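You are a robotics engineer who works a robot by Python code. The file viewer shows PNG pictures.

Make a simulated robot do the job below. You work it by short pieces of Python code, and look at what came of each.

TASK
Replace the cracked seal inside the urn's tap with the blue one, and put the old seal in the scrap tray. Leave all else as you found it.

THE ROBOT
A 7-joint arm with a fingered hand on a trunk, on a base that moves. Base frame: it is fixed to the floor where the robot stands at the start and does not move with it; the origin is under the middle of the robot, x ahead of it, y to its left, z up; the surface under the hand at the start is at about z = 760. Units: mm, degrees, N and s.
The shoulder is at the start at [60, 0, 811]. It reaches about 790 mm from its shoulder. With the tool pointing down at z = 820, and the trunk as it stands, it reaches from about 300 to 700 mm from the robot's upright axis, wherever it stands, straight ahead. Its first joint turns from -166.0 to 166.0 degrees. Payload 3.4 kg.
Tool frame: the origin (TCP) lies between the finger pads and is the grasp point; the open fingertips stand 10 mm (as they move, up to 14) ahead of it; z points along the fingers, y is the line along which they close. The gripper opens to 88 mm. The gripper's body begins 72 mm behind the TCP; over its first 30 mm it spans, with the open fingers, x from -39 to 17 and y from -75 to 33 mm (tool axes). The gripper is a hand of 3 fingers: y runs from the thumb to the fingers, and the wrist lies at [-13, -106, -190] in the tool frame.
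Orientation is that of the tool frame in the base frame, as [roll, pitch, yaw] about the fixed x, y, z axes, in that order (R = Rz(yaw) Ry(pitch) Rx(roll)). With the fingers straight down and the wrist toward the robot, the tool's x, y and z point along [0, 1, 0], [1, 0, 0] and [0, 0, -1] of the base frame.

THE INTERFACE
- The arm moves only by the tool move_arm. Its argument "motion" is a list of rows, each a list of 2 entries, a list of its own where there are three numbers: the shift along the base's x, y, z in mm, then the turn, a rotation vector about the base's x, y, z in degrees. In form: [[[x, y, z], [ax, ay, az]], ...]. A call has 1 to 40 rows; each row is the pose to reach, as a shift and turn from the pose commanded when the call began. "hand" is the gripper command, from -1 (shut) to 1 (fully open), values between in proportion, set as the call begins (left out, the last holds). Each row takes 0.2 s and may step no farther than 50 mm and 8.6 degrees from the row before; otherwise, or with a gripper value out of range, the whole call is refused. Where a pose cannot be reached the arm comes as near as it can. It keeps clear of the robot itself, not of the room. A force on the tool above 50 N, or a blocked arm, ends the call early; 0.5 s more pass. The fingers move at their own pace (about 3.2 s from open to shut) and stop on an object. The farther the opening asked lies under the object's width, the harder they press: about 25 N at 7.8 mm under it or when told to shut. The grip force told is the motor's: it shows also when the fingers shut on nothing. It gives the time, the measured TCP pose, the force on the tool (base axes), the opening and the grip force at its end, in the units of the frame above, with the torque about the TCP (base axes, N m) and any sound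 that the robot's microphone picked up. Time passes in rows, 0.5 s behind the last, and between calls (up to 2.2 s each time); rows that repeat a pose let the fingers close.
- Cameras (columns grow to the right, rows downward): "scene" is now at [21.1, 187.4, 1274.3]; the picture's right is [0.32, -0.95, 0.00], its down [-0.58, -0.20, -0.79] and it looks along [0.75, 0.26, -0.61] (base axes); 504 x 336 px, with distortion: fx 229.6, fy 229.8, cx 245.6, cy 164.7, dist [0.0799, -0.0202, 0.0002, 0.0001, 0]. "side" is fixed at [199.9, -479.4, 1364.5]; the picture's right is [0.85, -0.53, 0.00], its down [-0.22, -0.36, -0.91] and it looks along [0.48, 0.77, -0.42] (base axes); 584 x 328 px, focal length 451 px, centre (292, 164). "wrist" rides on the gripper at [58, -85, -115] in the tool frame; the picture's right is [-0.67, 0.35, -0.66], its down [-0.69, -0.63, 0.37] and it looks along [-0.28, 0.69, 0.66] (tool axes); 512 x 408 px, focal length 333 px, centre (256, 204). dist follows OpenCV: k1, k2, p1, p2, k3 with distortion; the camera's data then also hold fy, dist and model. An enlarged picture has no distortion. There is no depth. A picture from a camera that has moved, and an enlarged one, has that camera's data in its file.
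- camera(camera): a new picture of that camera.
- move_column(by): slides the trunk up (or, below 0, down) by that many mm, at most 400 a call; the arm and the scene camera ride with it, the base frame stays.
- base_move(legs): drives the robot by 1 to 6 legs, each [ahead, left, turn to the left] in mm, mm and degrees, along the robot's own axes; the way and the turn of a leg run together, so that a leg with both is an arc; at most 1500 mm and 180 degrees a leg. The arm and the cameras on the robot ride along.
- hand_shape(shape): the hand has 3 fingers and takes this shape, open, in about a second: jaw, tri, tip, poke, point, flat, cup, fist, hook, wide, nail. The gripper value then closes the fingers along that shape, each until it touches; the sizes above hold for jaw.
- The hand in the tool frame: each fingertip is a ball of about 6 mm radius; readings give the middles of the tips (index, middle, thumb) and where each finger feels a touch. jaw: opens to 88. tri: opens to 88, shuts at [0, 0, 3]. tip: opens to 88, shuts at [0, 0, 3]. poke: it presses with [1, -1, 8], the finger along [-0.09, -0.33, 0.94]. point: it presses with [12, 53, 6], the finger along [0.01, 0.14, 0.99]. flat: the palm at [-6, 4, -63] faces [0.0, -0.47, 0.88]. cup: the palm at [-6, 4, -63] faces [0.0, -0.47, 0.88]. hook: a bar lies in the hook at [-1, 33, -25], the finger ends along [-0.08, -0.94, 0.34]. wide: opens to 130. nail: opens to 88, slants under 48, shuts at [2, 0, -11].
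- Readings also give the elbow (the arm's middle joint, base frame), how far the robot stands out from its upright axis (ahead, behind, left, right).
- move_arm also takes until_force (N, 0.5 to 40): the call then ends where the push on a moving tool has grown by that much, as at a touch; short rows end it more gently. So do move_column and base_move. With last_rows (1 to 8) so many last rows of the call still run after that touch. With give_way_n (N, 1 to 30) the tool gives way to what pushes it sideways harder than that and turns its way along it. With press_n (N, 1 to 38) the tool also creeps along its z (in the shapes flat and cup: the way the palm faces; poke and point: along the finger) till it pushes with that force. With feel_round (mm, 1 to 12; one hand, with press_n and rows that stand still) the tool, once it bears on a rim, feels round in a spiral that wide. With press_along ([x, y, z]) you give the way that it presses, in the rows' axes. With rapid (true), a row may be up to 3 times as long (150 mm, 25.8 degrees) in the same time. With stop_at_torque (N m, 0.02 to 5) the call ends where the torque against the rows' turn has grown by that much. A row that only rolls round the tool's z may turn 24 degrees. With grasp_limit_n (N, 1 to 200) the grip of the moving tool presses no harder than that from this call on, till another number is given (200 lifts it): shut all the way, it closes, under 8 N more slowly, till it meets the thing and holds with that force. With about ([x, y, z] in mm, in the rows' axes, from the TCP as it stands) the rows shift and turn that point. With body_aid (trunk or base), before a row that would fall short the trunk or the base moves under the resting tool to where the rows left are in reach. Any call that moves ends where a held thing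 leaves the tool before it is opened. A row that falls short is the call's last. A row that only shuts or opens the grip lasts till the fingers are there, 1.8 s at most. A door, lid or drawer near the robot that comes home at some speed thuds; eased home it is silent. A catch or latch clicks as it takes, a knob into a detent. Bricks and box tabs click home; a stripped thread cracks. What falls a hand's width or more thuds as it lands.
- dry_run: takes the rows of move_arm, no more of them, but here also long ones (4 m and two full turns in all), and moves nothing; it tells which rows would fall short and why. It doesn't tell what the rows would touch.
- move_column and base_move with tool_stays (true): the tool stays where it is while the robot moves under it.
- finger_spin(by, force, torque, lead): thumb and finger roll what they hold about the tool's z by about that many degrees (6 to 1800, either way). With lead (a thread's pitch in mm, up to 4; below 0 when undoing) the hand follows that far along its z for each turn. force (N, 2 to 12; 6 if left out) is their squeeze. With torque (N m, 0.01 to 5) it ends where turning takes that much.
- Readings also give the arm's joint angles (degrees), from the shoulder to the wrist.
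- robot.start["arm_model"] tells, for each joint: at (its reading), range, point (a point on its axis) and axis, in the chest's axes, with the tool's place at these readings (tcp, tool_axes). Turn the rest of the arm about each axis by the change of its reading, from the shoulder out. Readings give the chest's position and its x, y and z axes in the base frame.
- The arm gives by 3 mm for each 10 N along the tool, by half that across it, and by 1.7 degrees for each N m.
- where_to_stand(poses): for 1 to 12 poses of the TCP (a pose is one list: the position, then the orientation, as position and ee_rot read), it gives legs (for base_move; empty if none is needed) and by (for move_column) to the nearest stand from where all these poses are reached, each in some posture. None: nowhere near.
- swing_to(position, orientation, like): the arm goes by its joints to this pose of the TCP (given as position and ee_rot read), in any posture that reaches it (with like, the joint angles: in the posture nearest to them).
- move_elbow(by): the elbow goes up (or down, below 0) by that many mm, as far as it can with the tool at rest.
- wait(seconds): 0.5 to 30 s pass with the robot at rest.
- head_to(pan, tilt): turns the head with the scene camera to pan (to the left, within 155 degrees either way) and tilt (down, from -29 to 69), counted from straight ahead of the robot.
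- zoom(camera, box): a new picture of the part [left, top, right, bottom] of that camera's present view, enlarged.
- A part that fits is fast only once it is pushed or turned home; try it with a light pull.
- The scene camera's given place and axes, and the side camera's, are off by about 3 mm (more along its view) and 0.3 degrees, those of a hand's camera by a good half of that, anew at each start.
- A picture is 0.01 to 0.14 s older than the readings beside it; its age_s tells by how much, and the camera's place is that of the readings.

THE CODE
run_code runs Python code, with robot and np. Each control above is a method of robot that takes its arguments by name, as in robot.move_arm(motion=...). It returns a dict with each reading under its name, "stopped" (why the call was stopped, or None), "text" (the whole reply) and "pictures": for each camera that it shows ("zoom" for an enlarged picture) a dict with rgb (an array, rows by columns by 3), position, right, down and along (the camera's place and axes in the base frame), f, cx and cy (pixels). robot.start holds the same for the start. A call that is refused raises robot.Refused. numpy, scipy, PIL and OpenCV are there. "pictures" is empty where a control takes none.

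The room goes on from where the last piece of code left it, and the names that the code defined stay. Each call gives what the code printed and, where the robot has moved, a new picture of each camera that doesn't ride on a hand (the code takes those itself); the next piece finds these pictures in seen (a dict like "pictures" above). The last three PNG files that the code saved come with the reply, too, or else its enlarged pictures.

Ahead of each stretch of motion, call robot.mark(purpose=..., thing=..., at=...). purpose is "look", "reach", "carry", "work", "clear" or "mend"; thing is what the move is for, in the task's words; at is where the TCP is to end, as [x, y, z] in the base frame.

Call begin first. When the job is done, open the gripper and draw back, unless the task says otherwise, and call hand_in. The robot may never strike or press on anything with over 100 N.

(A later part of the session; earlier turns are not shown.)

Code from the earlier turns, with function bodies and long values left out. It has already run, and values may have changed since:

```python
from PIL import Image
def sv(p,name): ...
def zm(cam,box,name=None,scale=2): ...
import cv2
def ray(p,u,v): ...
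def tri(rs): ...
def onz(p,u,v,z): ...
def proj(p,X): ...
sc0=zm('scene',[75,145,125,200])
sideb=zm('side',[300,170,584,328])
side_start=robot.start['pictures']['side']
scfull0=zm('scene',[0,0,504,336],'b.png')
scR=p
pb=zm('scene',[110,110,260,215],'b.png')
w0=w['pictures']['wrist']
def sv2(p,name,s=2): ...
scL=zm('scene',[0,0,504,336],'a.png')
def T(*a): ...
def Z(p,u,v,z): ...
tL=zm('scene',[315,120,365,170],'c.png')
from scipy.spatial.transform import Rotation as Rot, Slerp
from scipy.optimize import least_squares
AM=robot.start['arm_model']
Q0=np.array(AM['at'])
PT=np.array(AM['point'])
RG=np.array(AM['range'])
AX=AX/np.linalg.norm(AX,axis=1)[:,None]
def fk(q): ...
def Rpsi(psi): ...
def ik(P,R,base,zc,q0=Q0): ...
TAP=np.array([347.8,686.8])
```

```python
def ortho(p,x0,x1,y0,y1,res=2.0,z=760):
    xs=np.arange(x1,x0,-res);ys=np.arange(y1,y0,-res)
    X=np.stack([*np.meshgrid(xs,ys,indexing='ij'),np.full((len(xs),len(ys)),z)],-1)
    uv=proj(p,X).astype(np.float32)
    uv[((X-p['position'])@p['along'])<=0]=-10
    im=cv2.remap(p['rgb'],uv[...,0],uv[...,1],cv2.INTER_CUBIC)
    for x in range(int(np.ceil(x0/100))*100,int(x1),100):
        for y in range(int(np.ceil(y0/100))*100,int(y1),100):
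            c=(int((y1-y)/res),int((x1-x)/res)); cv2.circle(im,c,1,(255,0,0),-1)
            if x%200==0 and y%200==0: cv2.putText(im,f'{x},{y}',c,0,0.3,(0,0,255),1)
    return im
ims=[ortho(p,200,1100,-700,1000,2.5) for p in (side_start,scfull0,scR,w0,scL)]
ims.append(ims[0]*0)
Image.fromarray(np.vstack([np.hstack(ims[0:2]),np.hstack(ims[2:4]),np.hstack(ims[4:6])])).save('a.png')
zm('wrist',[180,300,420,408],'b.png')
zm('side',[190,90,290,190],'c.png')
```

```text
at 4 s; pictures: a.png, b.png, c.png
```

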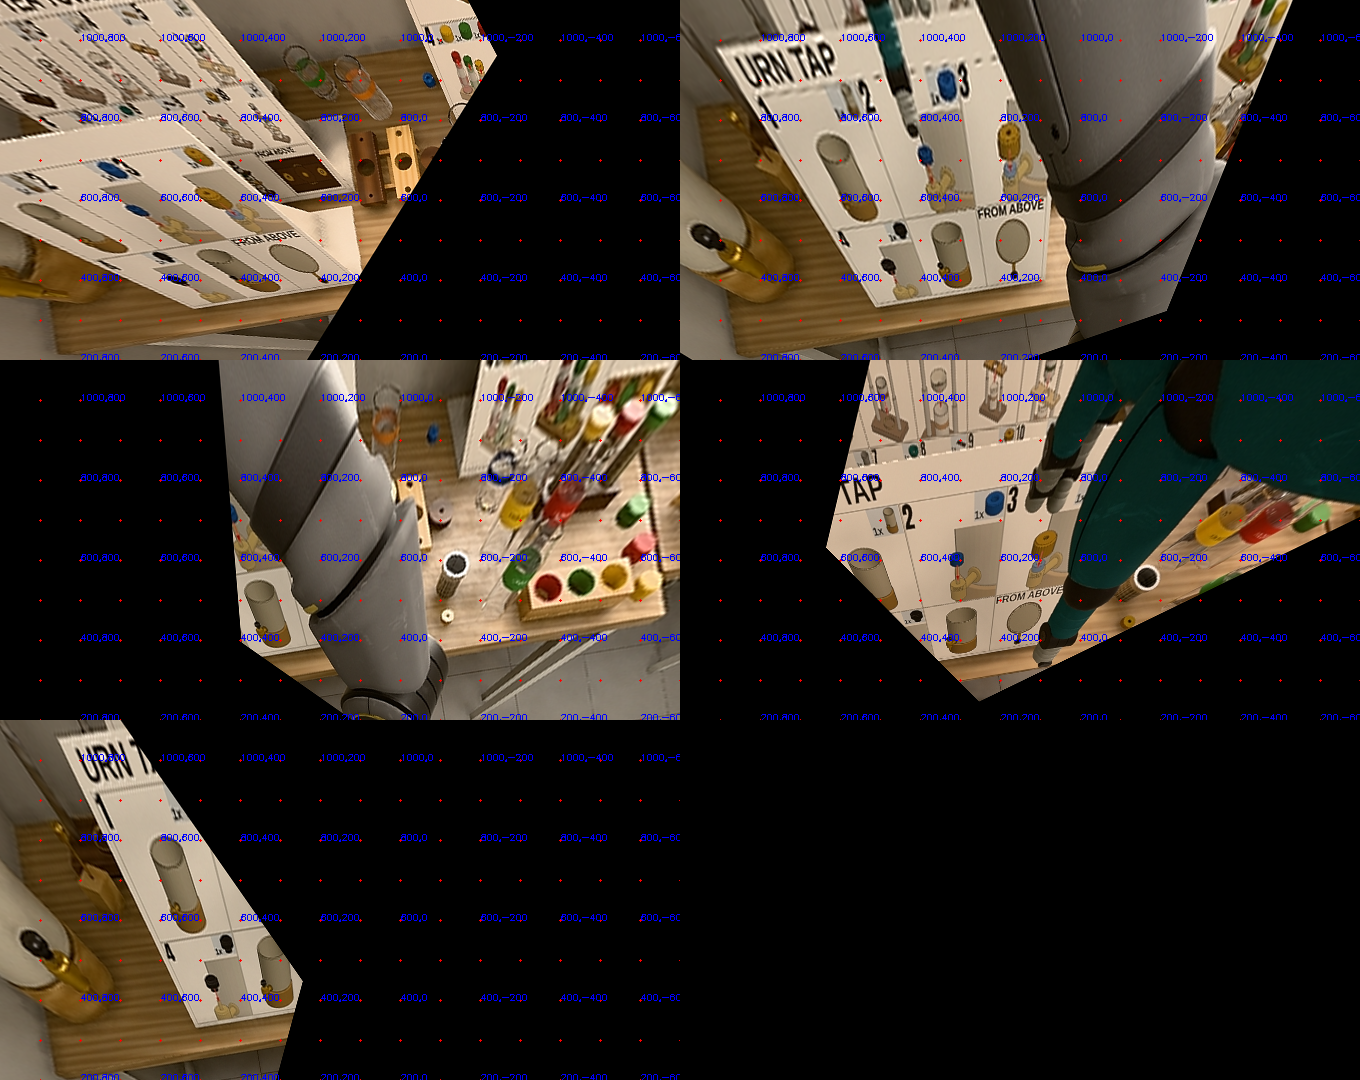

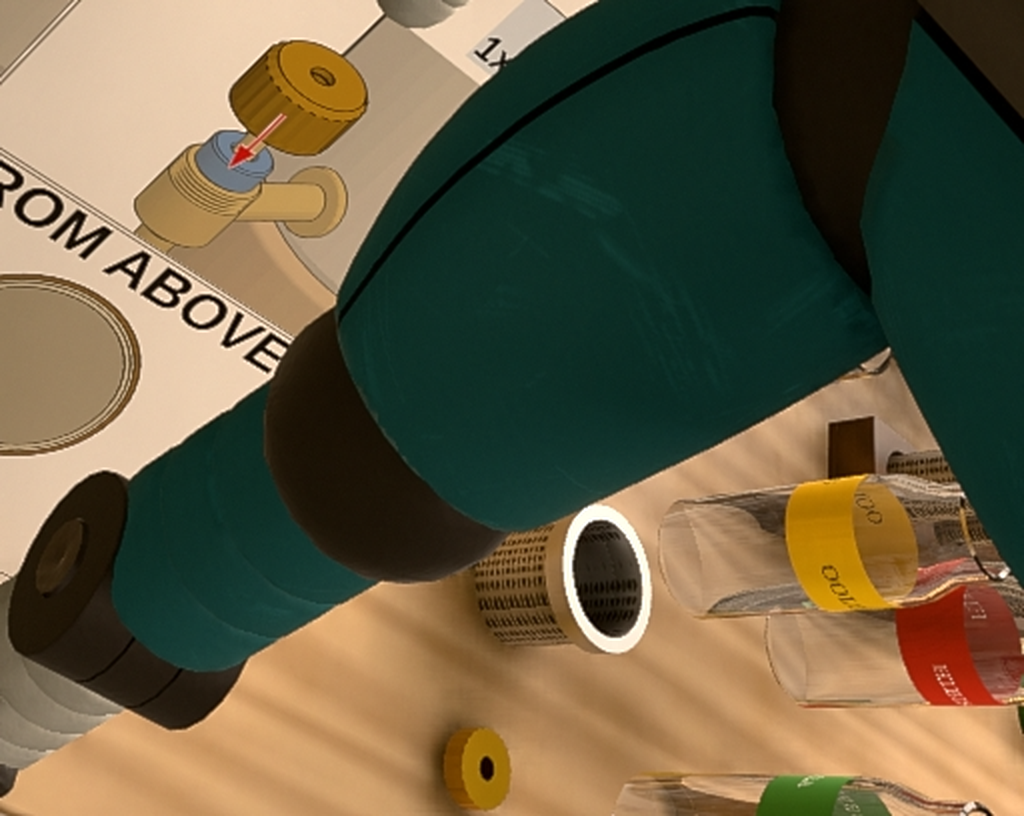

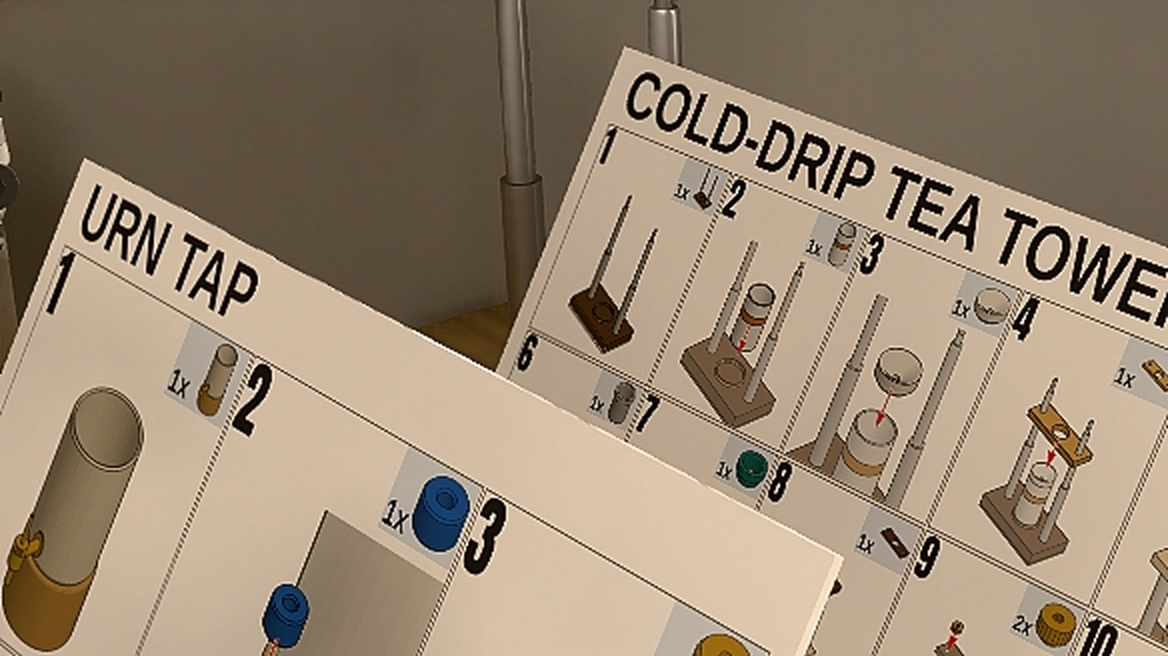

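```python
robot.mark(purpose='reach',thing="urn's tap knob",at=[184,725,1207])
r=robot.base_move(legs=[[-60,430,9]]); print(r['text'])
r=robot.move_column(by=100); 
r=robot.head_to(pan=-8,tilt=42); print(r['text'])
sc2=zm('scene',[0,0,504,336],'a.png')
w1=robot.camera(camera='wrist')['pictures']['wrist']; sv2(w1,'b.png')
```

```text
t: 6.8
position: [175.3, 731.1, 1106.5]
ee_rot: [179.9, 0.2, 99.5]
ft_force: [0.4, 0.5, -0.8]
ft_torque: [0.01, 0.0, -0.01]
width: 87.6
grasp_force: 0.1
shape: jaw
fingertips: [[5.3, 50.3, 1.2], [-9.7, 50.4, 2.4], [0.1, -50.2, 0.4]]
joint angles: [-42.8, 12.6, 24.4, 34.8, -41.6, 110.1, 42.9]
elbow: [5.4, 511.7, 1056.5]
trunk travel left (down, up): [-284.0, 306.0]
robot x, y, heading: [-98.9, 420.9, 9.4]
stands out: [383.0, 245.0, 337.0, 256.0]
chest position: [-97.3, 424.3, 810.1]
chest axes: [[0.9862, 0.1653, 0.0006], [-0.1653, 0.9862, -0.001], [-0.0008, 0.0009, 1.0]]
head pan, tilt: [74.9, 40.0]
t: 10.6
position: [175.8, 731.6, 1206.0]
ee_rot: [180.0, 0.2, 99.5]
ft_force: [-0.8, -0.1, 0.2]
ft_torque: [-0.02, -0.02, -0.02]
width: 87.6
grasp_force: 0.0
shape: jaw
fingertips: [[5.3, 50.3, 1.2], [-9.7, 50.4, 2.4], [0.1, -50.2, 0.4]]
joint angles: [-42.1, 12.6, 25.5, 35.0, -41.9, 110.1, 43.0]
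elbow: [5.8, 512.6, 1160.1]
trunk travel left (down, up): [-384.0, 206.0]
robot x, y, heading: [-98.8, 420.8, 9.4]
stands out: [383.0, 245.0, 337.0, 256.0]
chest position: [-97.2, 424.3, 909.9]
chest axes: [[0.9862, 0.1653, 0.0006], [-0.1653, 0.9862, -0.0009], [-0.0007, 0.0008, 1.0]]
head pan, tilt: [-8.0, 42.0]
at 11 s; pictures: scene, side, a.png, b.png
```

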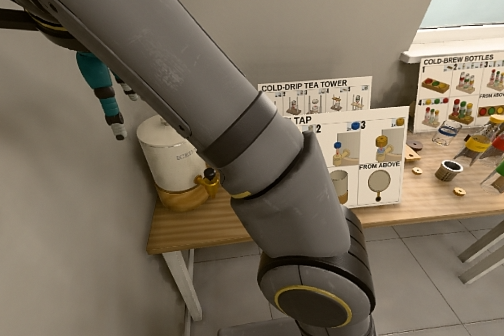

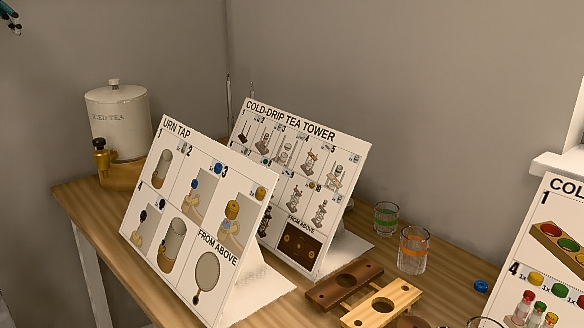

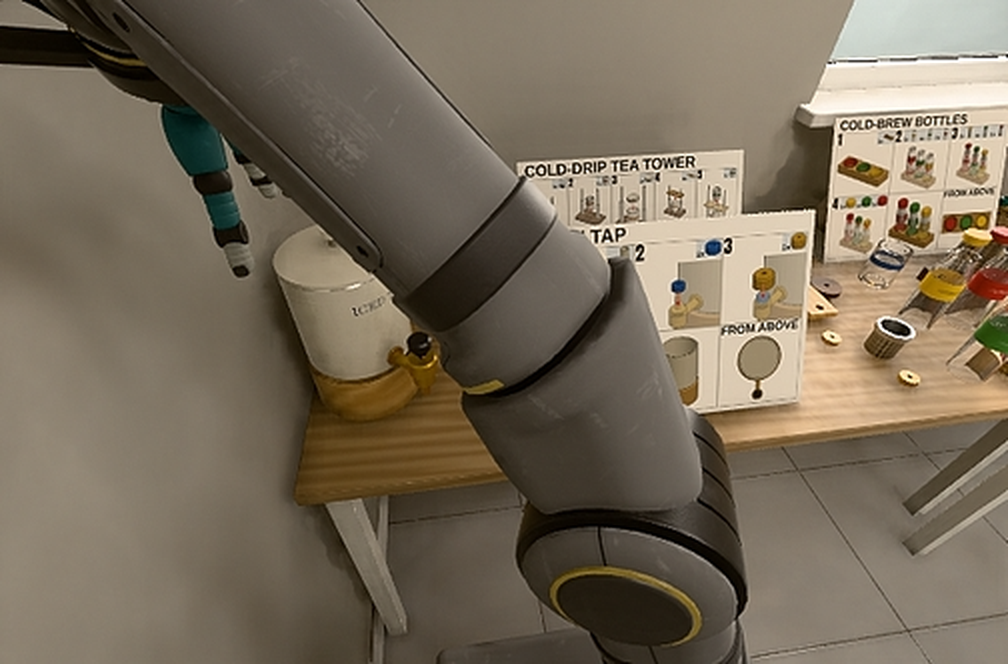

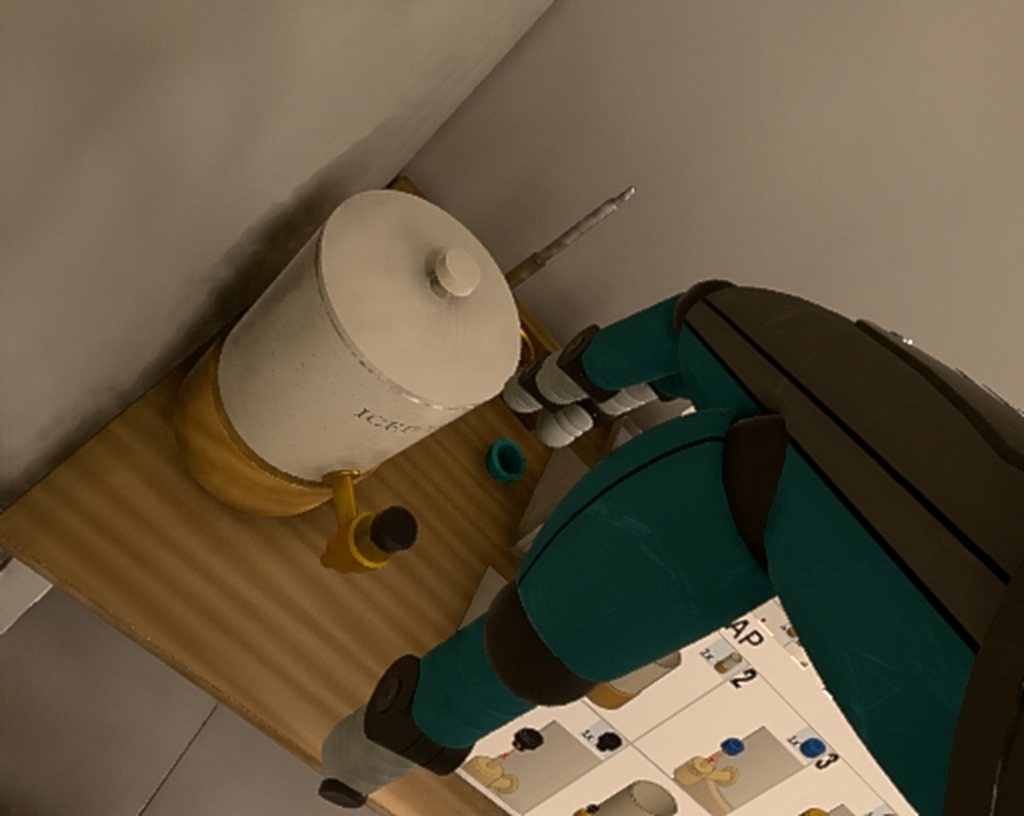

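```python
wz=zm('wrist',[148,228,228,292],'a.png')
sz=zm('scene',[185,160,230,200],'b.png')
dz=zm('side',[80,132,122,182],'c.png')
```

```text
at 11 s; pictures: a.png, b.png, c.png
```

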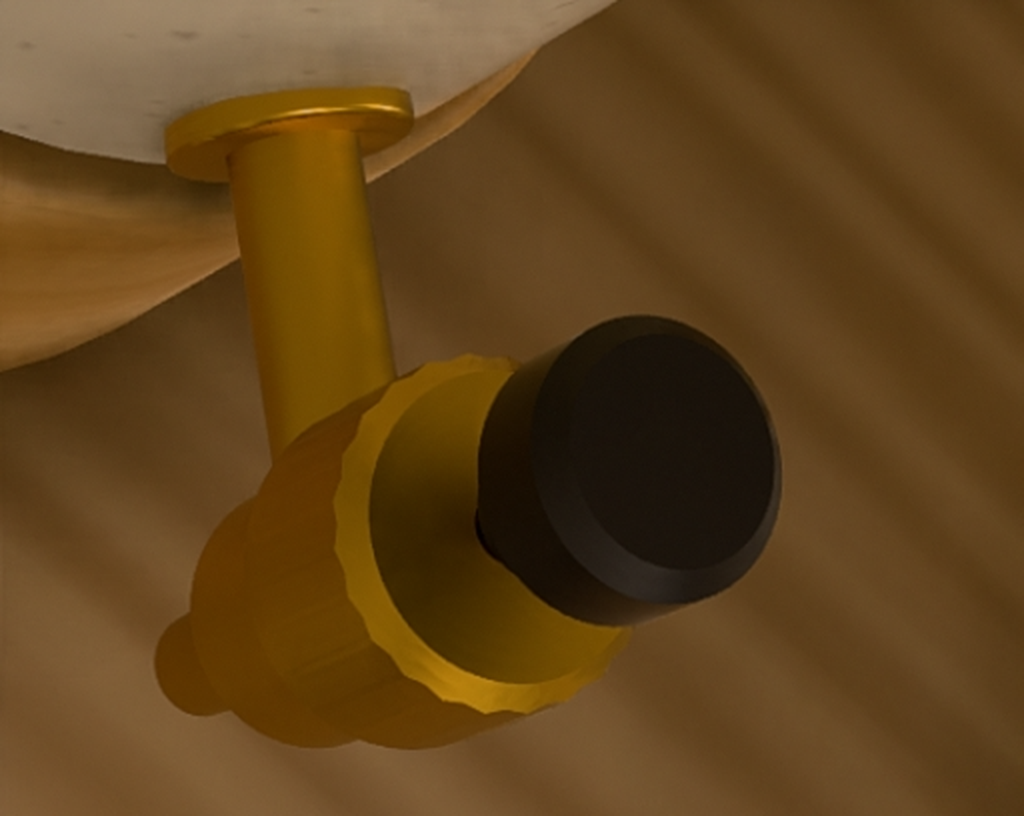

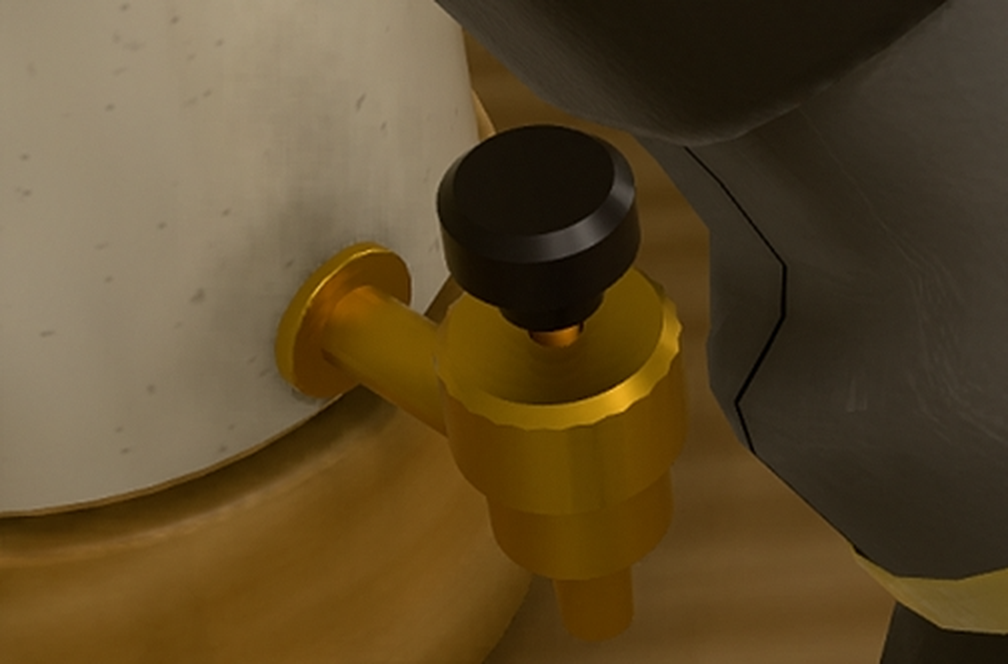

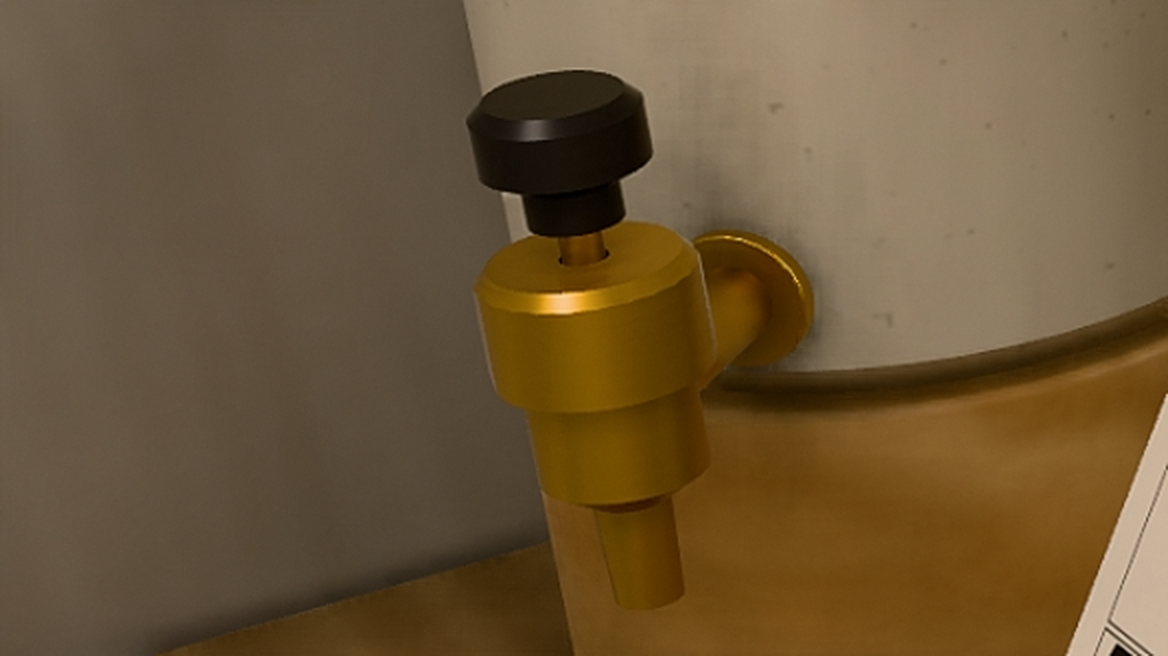

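```python
print(T((wz,672,452),(sz,535,180),(dz,554,95)))
print(T((wz,672,452),(dz,554,95)))
print(T((sz,535,180),(dz,554,95)))
print(T((wz,672,452),(sz,535,180),(dz,554,95),(sc0,455,138),(tL,528,156)))
def circ(c,r,n=72):
    a=np.linspace(0,2*np.pi,n); return np.array(c,float)+r*np.c_[np.cos(a),np.sin(a),0*a]
def overlay(p,circles,name,pts=(),s=2,gam=0.7):
    im=np.array(Image.fromarray((255*(p['rgb']/255.)**gam).astype(np.uint8)).resize((p['rgb'].shape[1]*s,p['rgb'].shape[0]*s),Image.LANCZOS))
    for c,r in circles:
        uv=proj(p,circ(c,r))*s
        for u in uv: cv2.circle(im,(int(u[0]),int(u[1])),1,(0,255,0),-1)
    for q in pts:
        u=proj(p,q)*s; cv2.drawMarker(im,(int(u[0]),int(u[1])),(255,0,0),0,14,1)
    if name: Image.fromarray(im).save(name)
    return im
K=T((wz,672,452),(dz,554,95))[0]
prof=[(0,13),(-3,16),(-14,16),(-24,9),(-33,17.5),(-35.5,20),(-56,20),(-76,16)]
def tapc(K,prof=prof): return [(K+[0,0,d],r) for d,r in prof]
overlay(wz,tapc(K),'a.png');overlay(sz,tapc(K),'b.png');overlay(dz,tapc(K),'c.png');
```

```text
(array([345.5, 680.4, 938.9]), array([3. , 2.3, 1. ]))
(array([345. , 680.1, 937.8]), array([1.9, 1.9]))
(array([347.2, 680.9, 939.3]), array([0.9, 0.9]))
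(array([344.5, 681.2, 940.7]), array([3.2, 1.9, 3. , 1.1, 2.8]))
at 11 s; pictures: a.png, b.png, c.png
```

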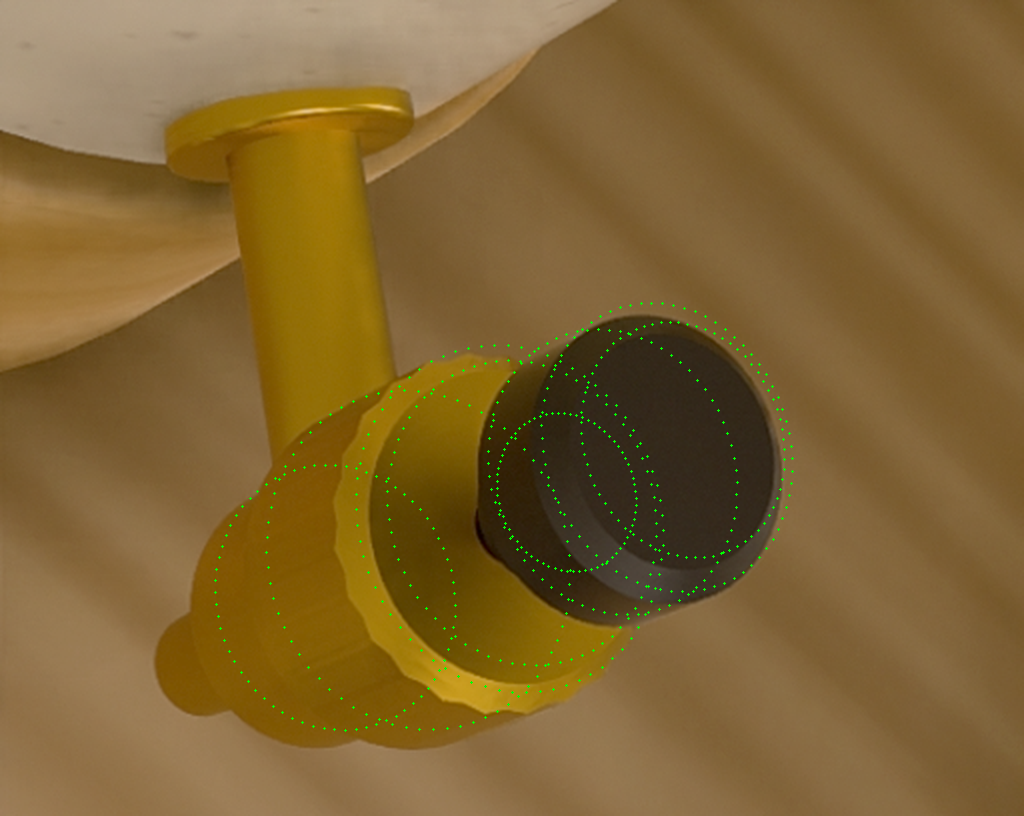

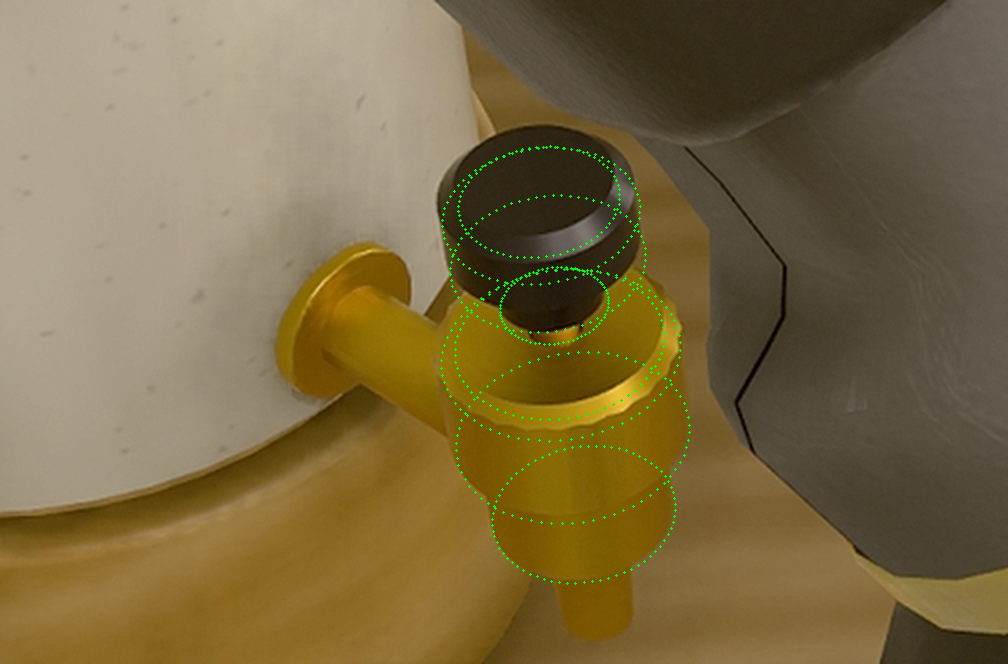

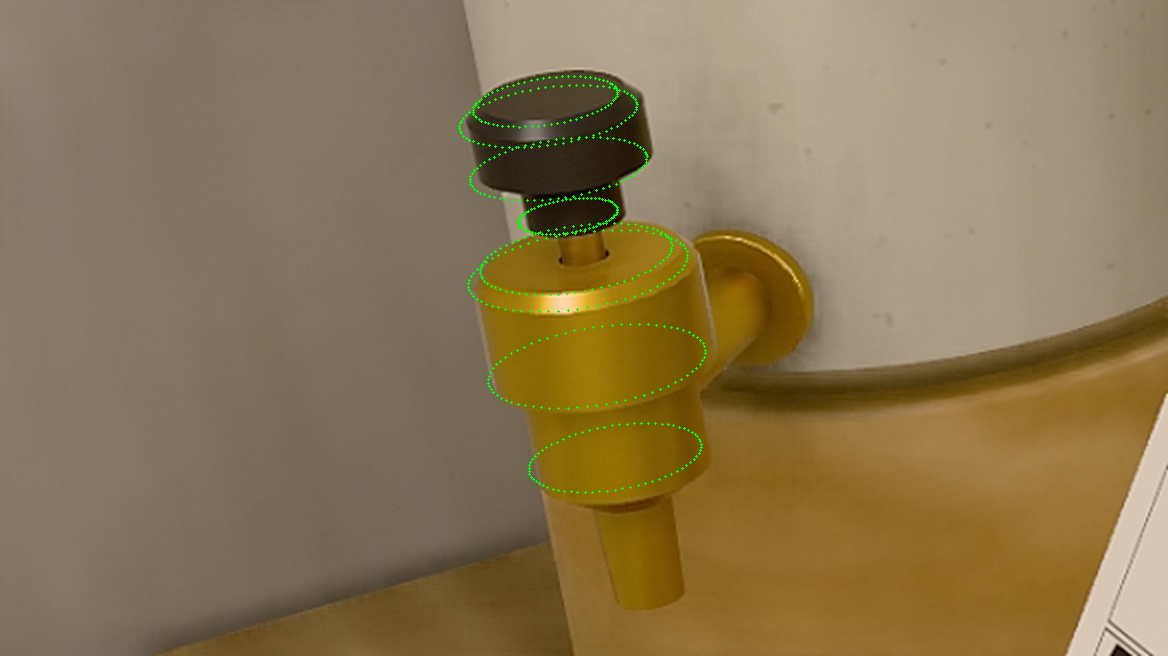

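```python
S={'r':r}
def upd(r,show=True):
    S['r']=r
    if show:
        keys=['t','position','ee_rot','ft_force','ft_torque','width','grasp_force','fingertips','joint angles']
        skip=set(keys)|{'text','pictures','elbow','trunk travel left (down, up)','stands out','chest position','chest axes','head pan, tilt','shape','robot x, y, heading'}
        print(' | '.join(f"{k}:{np.array(r[k]).tolist()}" for k in keys if k in r), {k:v for k,v in r.items() if k not in skip and v is not None})
    return r
def pos(): return np.array(S['r']['position'],float)
def rot(): return Rot.from_euler('xyz',S['r']['ee_rot'],degrees=True)
def psi_now(): return (S['r']['ee_rot'][2]-90+180)%360-180
def hv(w): return float(np.clip(w/44.-1,-1,1))
def path_rows(wps,R=None,v=35,w=7,blend=25,p0=None,R0=None):
    p0=pos() if p0 is None else np.array(p0,float); R0=rot() if R0 is None else R0
    P=[p0]+[np.array(x,float) for x in wps]
    pts=[P[0]]
    for i in range(1,len(P)-1):
        a,b,c=P[i-1],P[i],P[i+1]
        la,lc=np.linalg.norm(b-a),np.linalg.norm(c-b)
        d=min(blend,la/2,lc/2)
        s,e=b+(a-b)/la*d,b+(c-b)/lc*d
        for t in np.linspace(0,1,9): pts.append((1-t)**2*s+2*t*(1-t)*b+t*t*e)
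    pts.append(P[-1]);pts=np.array(pts)
    L=np.r_[0,np.cumsum(np.linalg.norm(np.diff(pts,axis=0),axis=1))]
    rv=np.zeros(3) if R is None else np.degrees((Rot.from_matrix(R)*R0.inv()).as_rotvec())
    need=max(L[-1]/v,np.linalg.norm(rv)/w,1e-6)
    n=1
    while True:
        wt=np.minimum(1,np.minimum(np.arange(1,n+1),np.arange(n,0,-1))/2.5)
        if wt.sum()>=need: break
        n+=1
    s=np.cumsum(wt)/wt.sum()
    return [[[float(np.interp(x*L[-1],L,pts[:,k])-p0[k]) for k in range(3)],(rv*x).tolist()] for x in s]
def go(wps,psi=None,v=35,w=7,blend=25,R=None,**kw):
    if np.ndim(wps)==1: wps=[wps]
    if psi is not None: R=Rpsi(psi)
    rows=path_rows(wps,R,v,w,blend)
    return upd(robot.move_arm(motion=rows,**kw))
def zat(cam,X,half,name=None,pic=None):
    p=pic or robot.camera(camera=cam)['pictures'][cam]
    Xc=np.array(X,float)-p['position'];z=Xc@p['along'];x=Xc@p['right']/z;y=Xc@p['down']/z
    if 'dist' in p:
        r2=x*x+y*y;k=1+p['dist'][0]*r2+p['dist'][1]*r2*r2;x*=k;y*=k
    u,v=p['cx']+p['f']*x,p['cy']+p['f']*y
    H,W=p['rgb'].shape[:2];h=half*p['f']/z;wd=h*W/H
    box=[int(max(0,u-wd)),int(max(0,v-h)),int(min(W,u+wd)),int(min(H,v+h))]
    return zm(cam,box,name)
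K=np.array([344.5,680.5,939.])
robot.mark(purpose='reach',thing="tap's knob",at=[344.5,680.5,933])
go([[300,675,1110]],psi=28,hand=hv(56))
w2=robot.camera(camera='wrist')['pictures']['wrist']; sv2(w2,'a.png')
wz2=zat('wrist',K-[0,0,15],40,'b.png',w2)
```

```text
t:12.5 | position:[299.0, 675.3, 1112.3] | ee_rot:[-179.9, -0.2, 118.1] | ft_force:[0.1, 0.1, 0.3] | ft_torque:[0.0, 0.0, -0.04] | width:57.2 | grasp_force:0.1 | fingertips:[[5.0, 33.8, 2.9], [-8.9, 34.2, 3.3], [-0.6, -33.3, 2.8]] | joint angles:[-17.0, -2.4, 8.7, 74.2, -3.9, 71.5, 7.3] {"joints allow a turn about the tool's z of": [70.0, -80.0]}
at 12 s; pictures: scene, side, a.png, b.png
```

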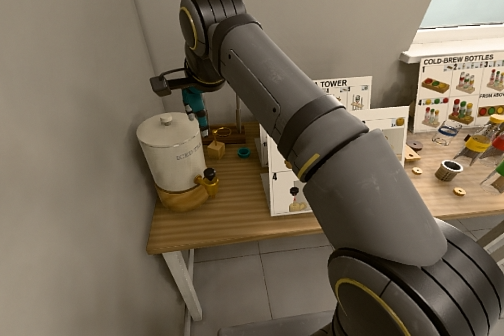

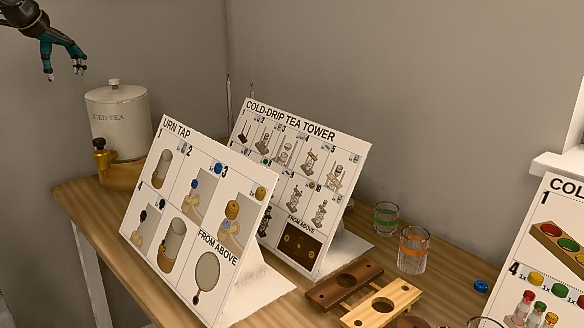

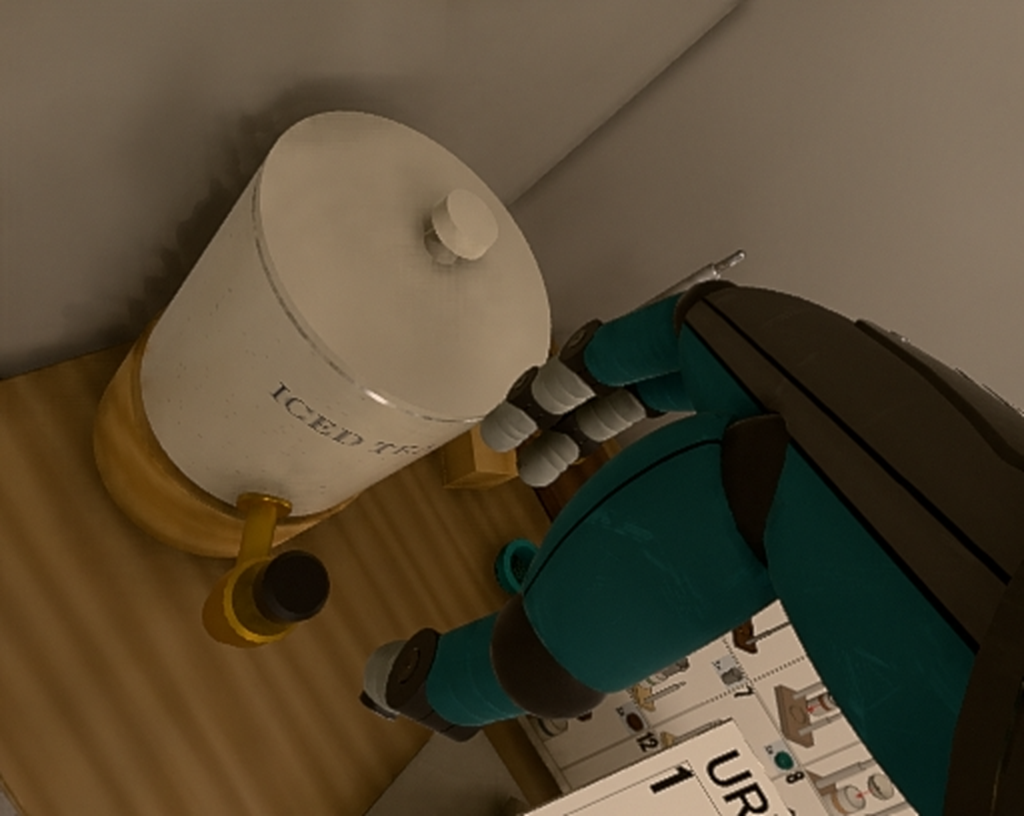

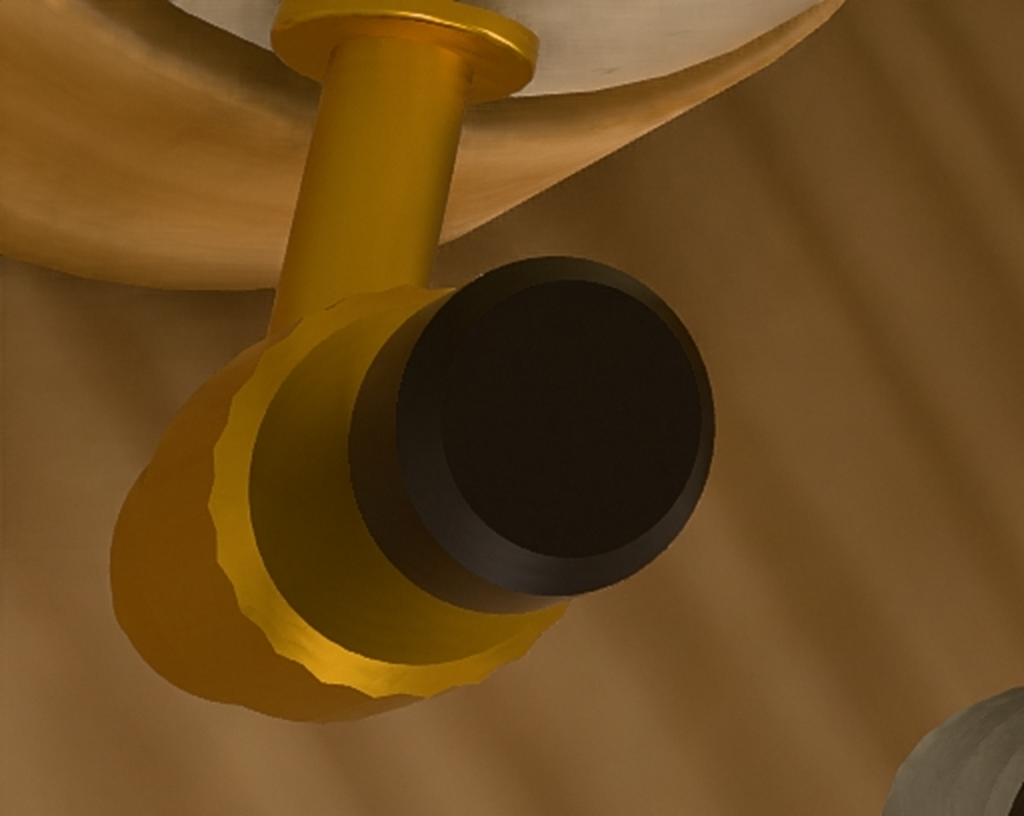

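```python
print(T((wz,672,452),(wz2,572,418)),T((wz2,572,418),(dz,554,95)),Z(wz2,572,418,939))
zm('scene',[195,95,285,175],'c.png')
def toolxy(psi,x,y): return (Rpsi(psi)@np.array([x,y,0.]))
K=Z(wz2,572,418,939)
go([[K[0]-3,K[1]-2,1030],[K[0],K[1],962]],psi=28)
w3=robot.camera(camera='wrist')['pictures']['wrist']
wz3=zat('wrist',K+[0,0,5],50,'a.png',w3)
dz3=zat('side',K+[0,0,10],50,'b.png')
```

```text
(array([346.8, 678. , 930.5]), array([0.8, 0.8])) (array([344.3, 677.8, 938.7]), array([2.1, 2.1])) [341.8 677.7 939. ]
t:14.9 | position:[340.7, 677.0, 959.7] | ee_rot:[179.7, 0.0, 117.7] | ft_force:[0.7, -0.1, 0.7] | ft_torque:[0.03, 0.0, -0.04] | width:57.3 | grasp_force:0.1 | fingertips:[[5.0, 33.8, 2.9], [-8.9, 34.2, 3.3], [-0.6, -33.3, 2.8]] | joint angles:[-15.3, -0.6, 7.2, 100.9, -3.8, 42.6, 6.4] {"joints allow a turn about the tool's z of": [110.0, -110.0]}
at 15 s; pictures: scene, side, c.png, a.png, b.png
```

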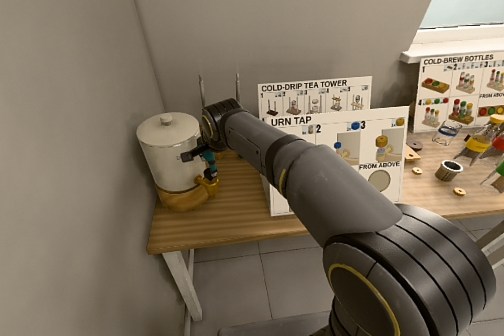

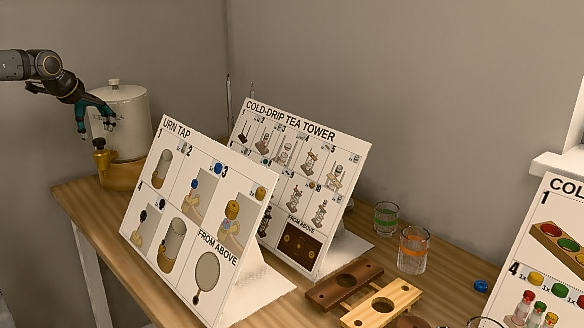

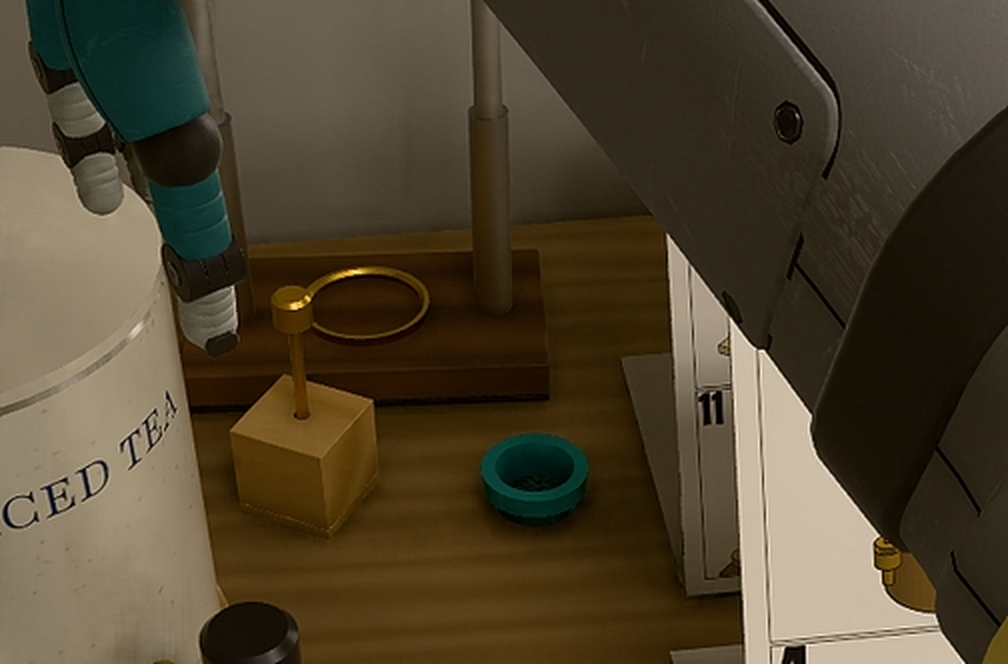

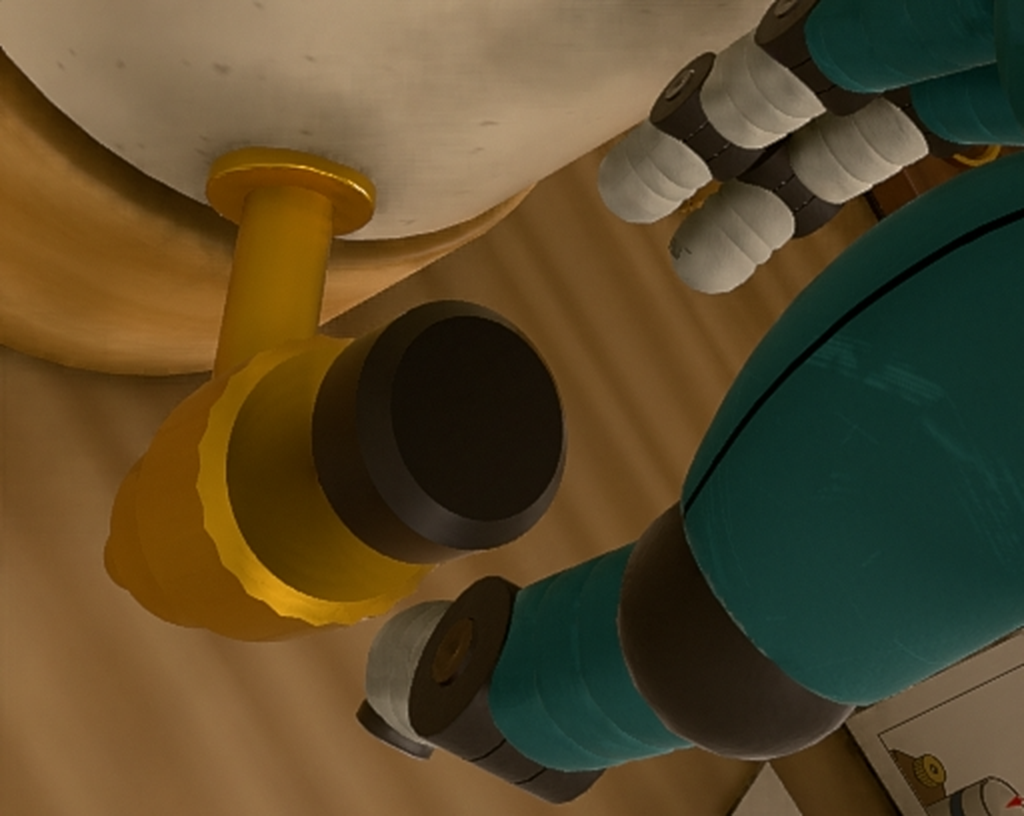

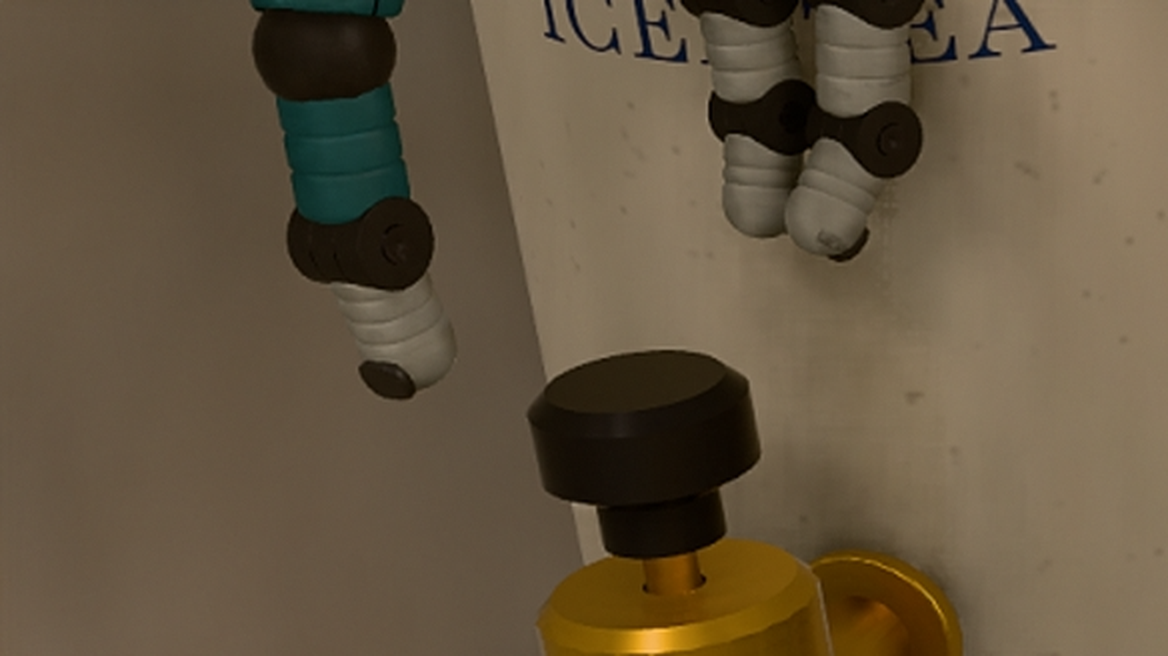

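```python
def tips(): return pos()+rot().apply(np.array(S['r']['fingertips']))
def ovtips(p,name,circles=()):
    im=overlay(p,circles,None)
    for q in tips():
        u=proj(p,q)*2; rr=6*p['f']*2/((q-p['position'])@p['along'])
        cv2.circle(im,(int(u[0]),int(u[1])),int(rr),(255,0,0),1); print(u,rr)
    Image.fromarray(im).save(name)
ovtips(wz3,'a.png');ovtips(dz3,'b.png')
print(T((wz3,476,418),(wz2,572,418)),T((wz3,476,418),(dz3,635,381)),T((wz3,476,418),(wz2,572,418),(wz,672,452)))
def fitcirc(obs,c0,r0,fixr=True,fixz=False):
    # obs: list of (pic,[(u,v)...]) in 2x pixels ; horizontal circle
    def f(x):
        r=r0 if fixr else x[3]; z=c0[2] if fixz else x[2]
        out=[]
        for p,uv in obs:
            C=proj(p,circ([x[0],x[1],z],r,1440))*2
            for q in uv:
                d=np.linalg.norm(C-q,axis=1);i=d.argmin()
                t=C[(i+2)%1439]-C[(i-2)%1439];t/=np.linalg.norm(t);e=q-C[i]
                out.append(t[0]*e[1]-t[1]*e[0])
        return out
    s=least_squares(f,np.r_[c0,r0],diff_step=1e-4); return s.x,np.abs(s.fun).mean()
o3=[(452,301),(566,440),(480,549),(357,410),(392,512),(540,517),(383,334),(530,343)]
o2=[(556,256),(715,426),(558,596),(397,424),(445,548),(668,549),(440,307),(668,305)]
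od=[(528,415),(748,382),(610,437),(700,420)]
print(fitcirc([(wz3,o3)],K-[0,0,3],16),fitcirc([(wz2,o2)],K-[0,0,3],16),fitcirc([(wz3,o3),(wz2,o2)],K-[0,0,3],16,False))
```

```text
[649.1 176.1] 45.27174436871518
[716.8 244.5] 44.13561489895311
[446.3 656.8] 60.86306784407937
[739.8 211.6] 38.30564861076265
[802.5 229. ] 38.50111079360883
[392.4 356.5] 40.214765243481416
(array([346.2, 677.9, 930.5]), array([0.4, 0.4])) (array([344.1, 678.9, 937.7]), array([2.6, 2.6])) (array([347. , 678. , 929.9]), array([0.3, 0.8, 0.9]))
(array([342.8, 678.6, 933.1,  16. ]), np.float64(0.6800721083617379)) (array([342.7, 677.7, 934.9,  16. ]), np.float64(0.6903224679398214)) (array([345.7, 677.8, 929. ,  16.4]), np.float64(1.9715881081194788))
at 15 s; pictures: a.png, b.png
```

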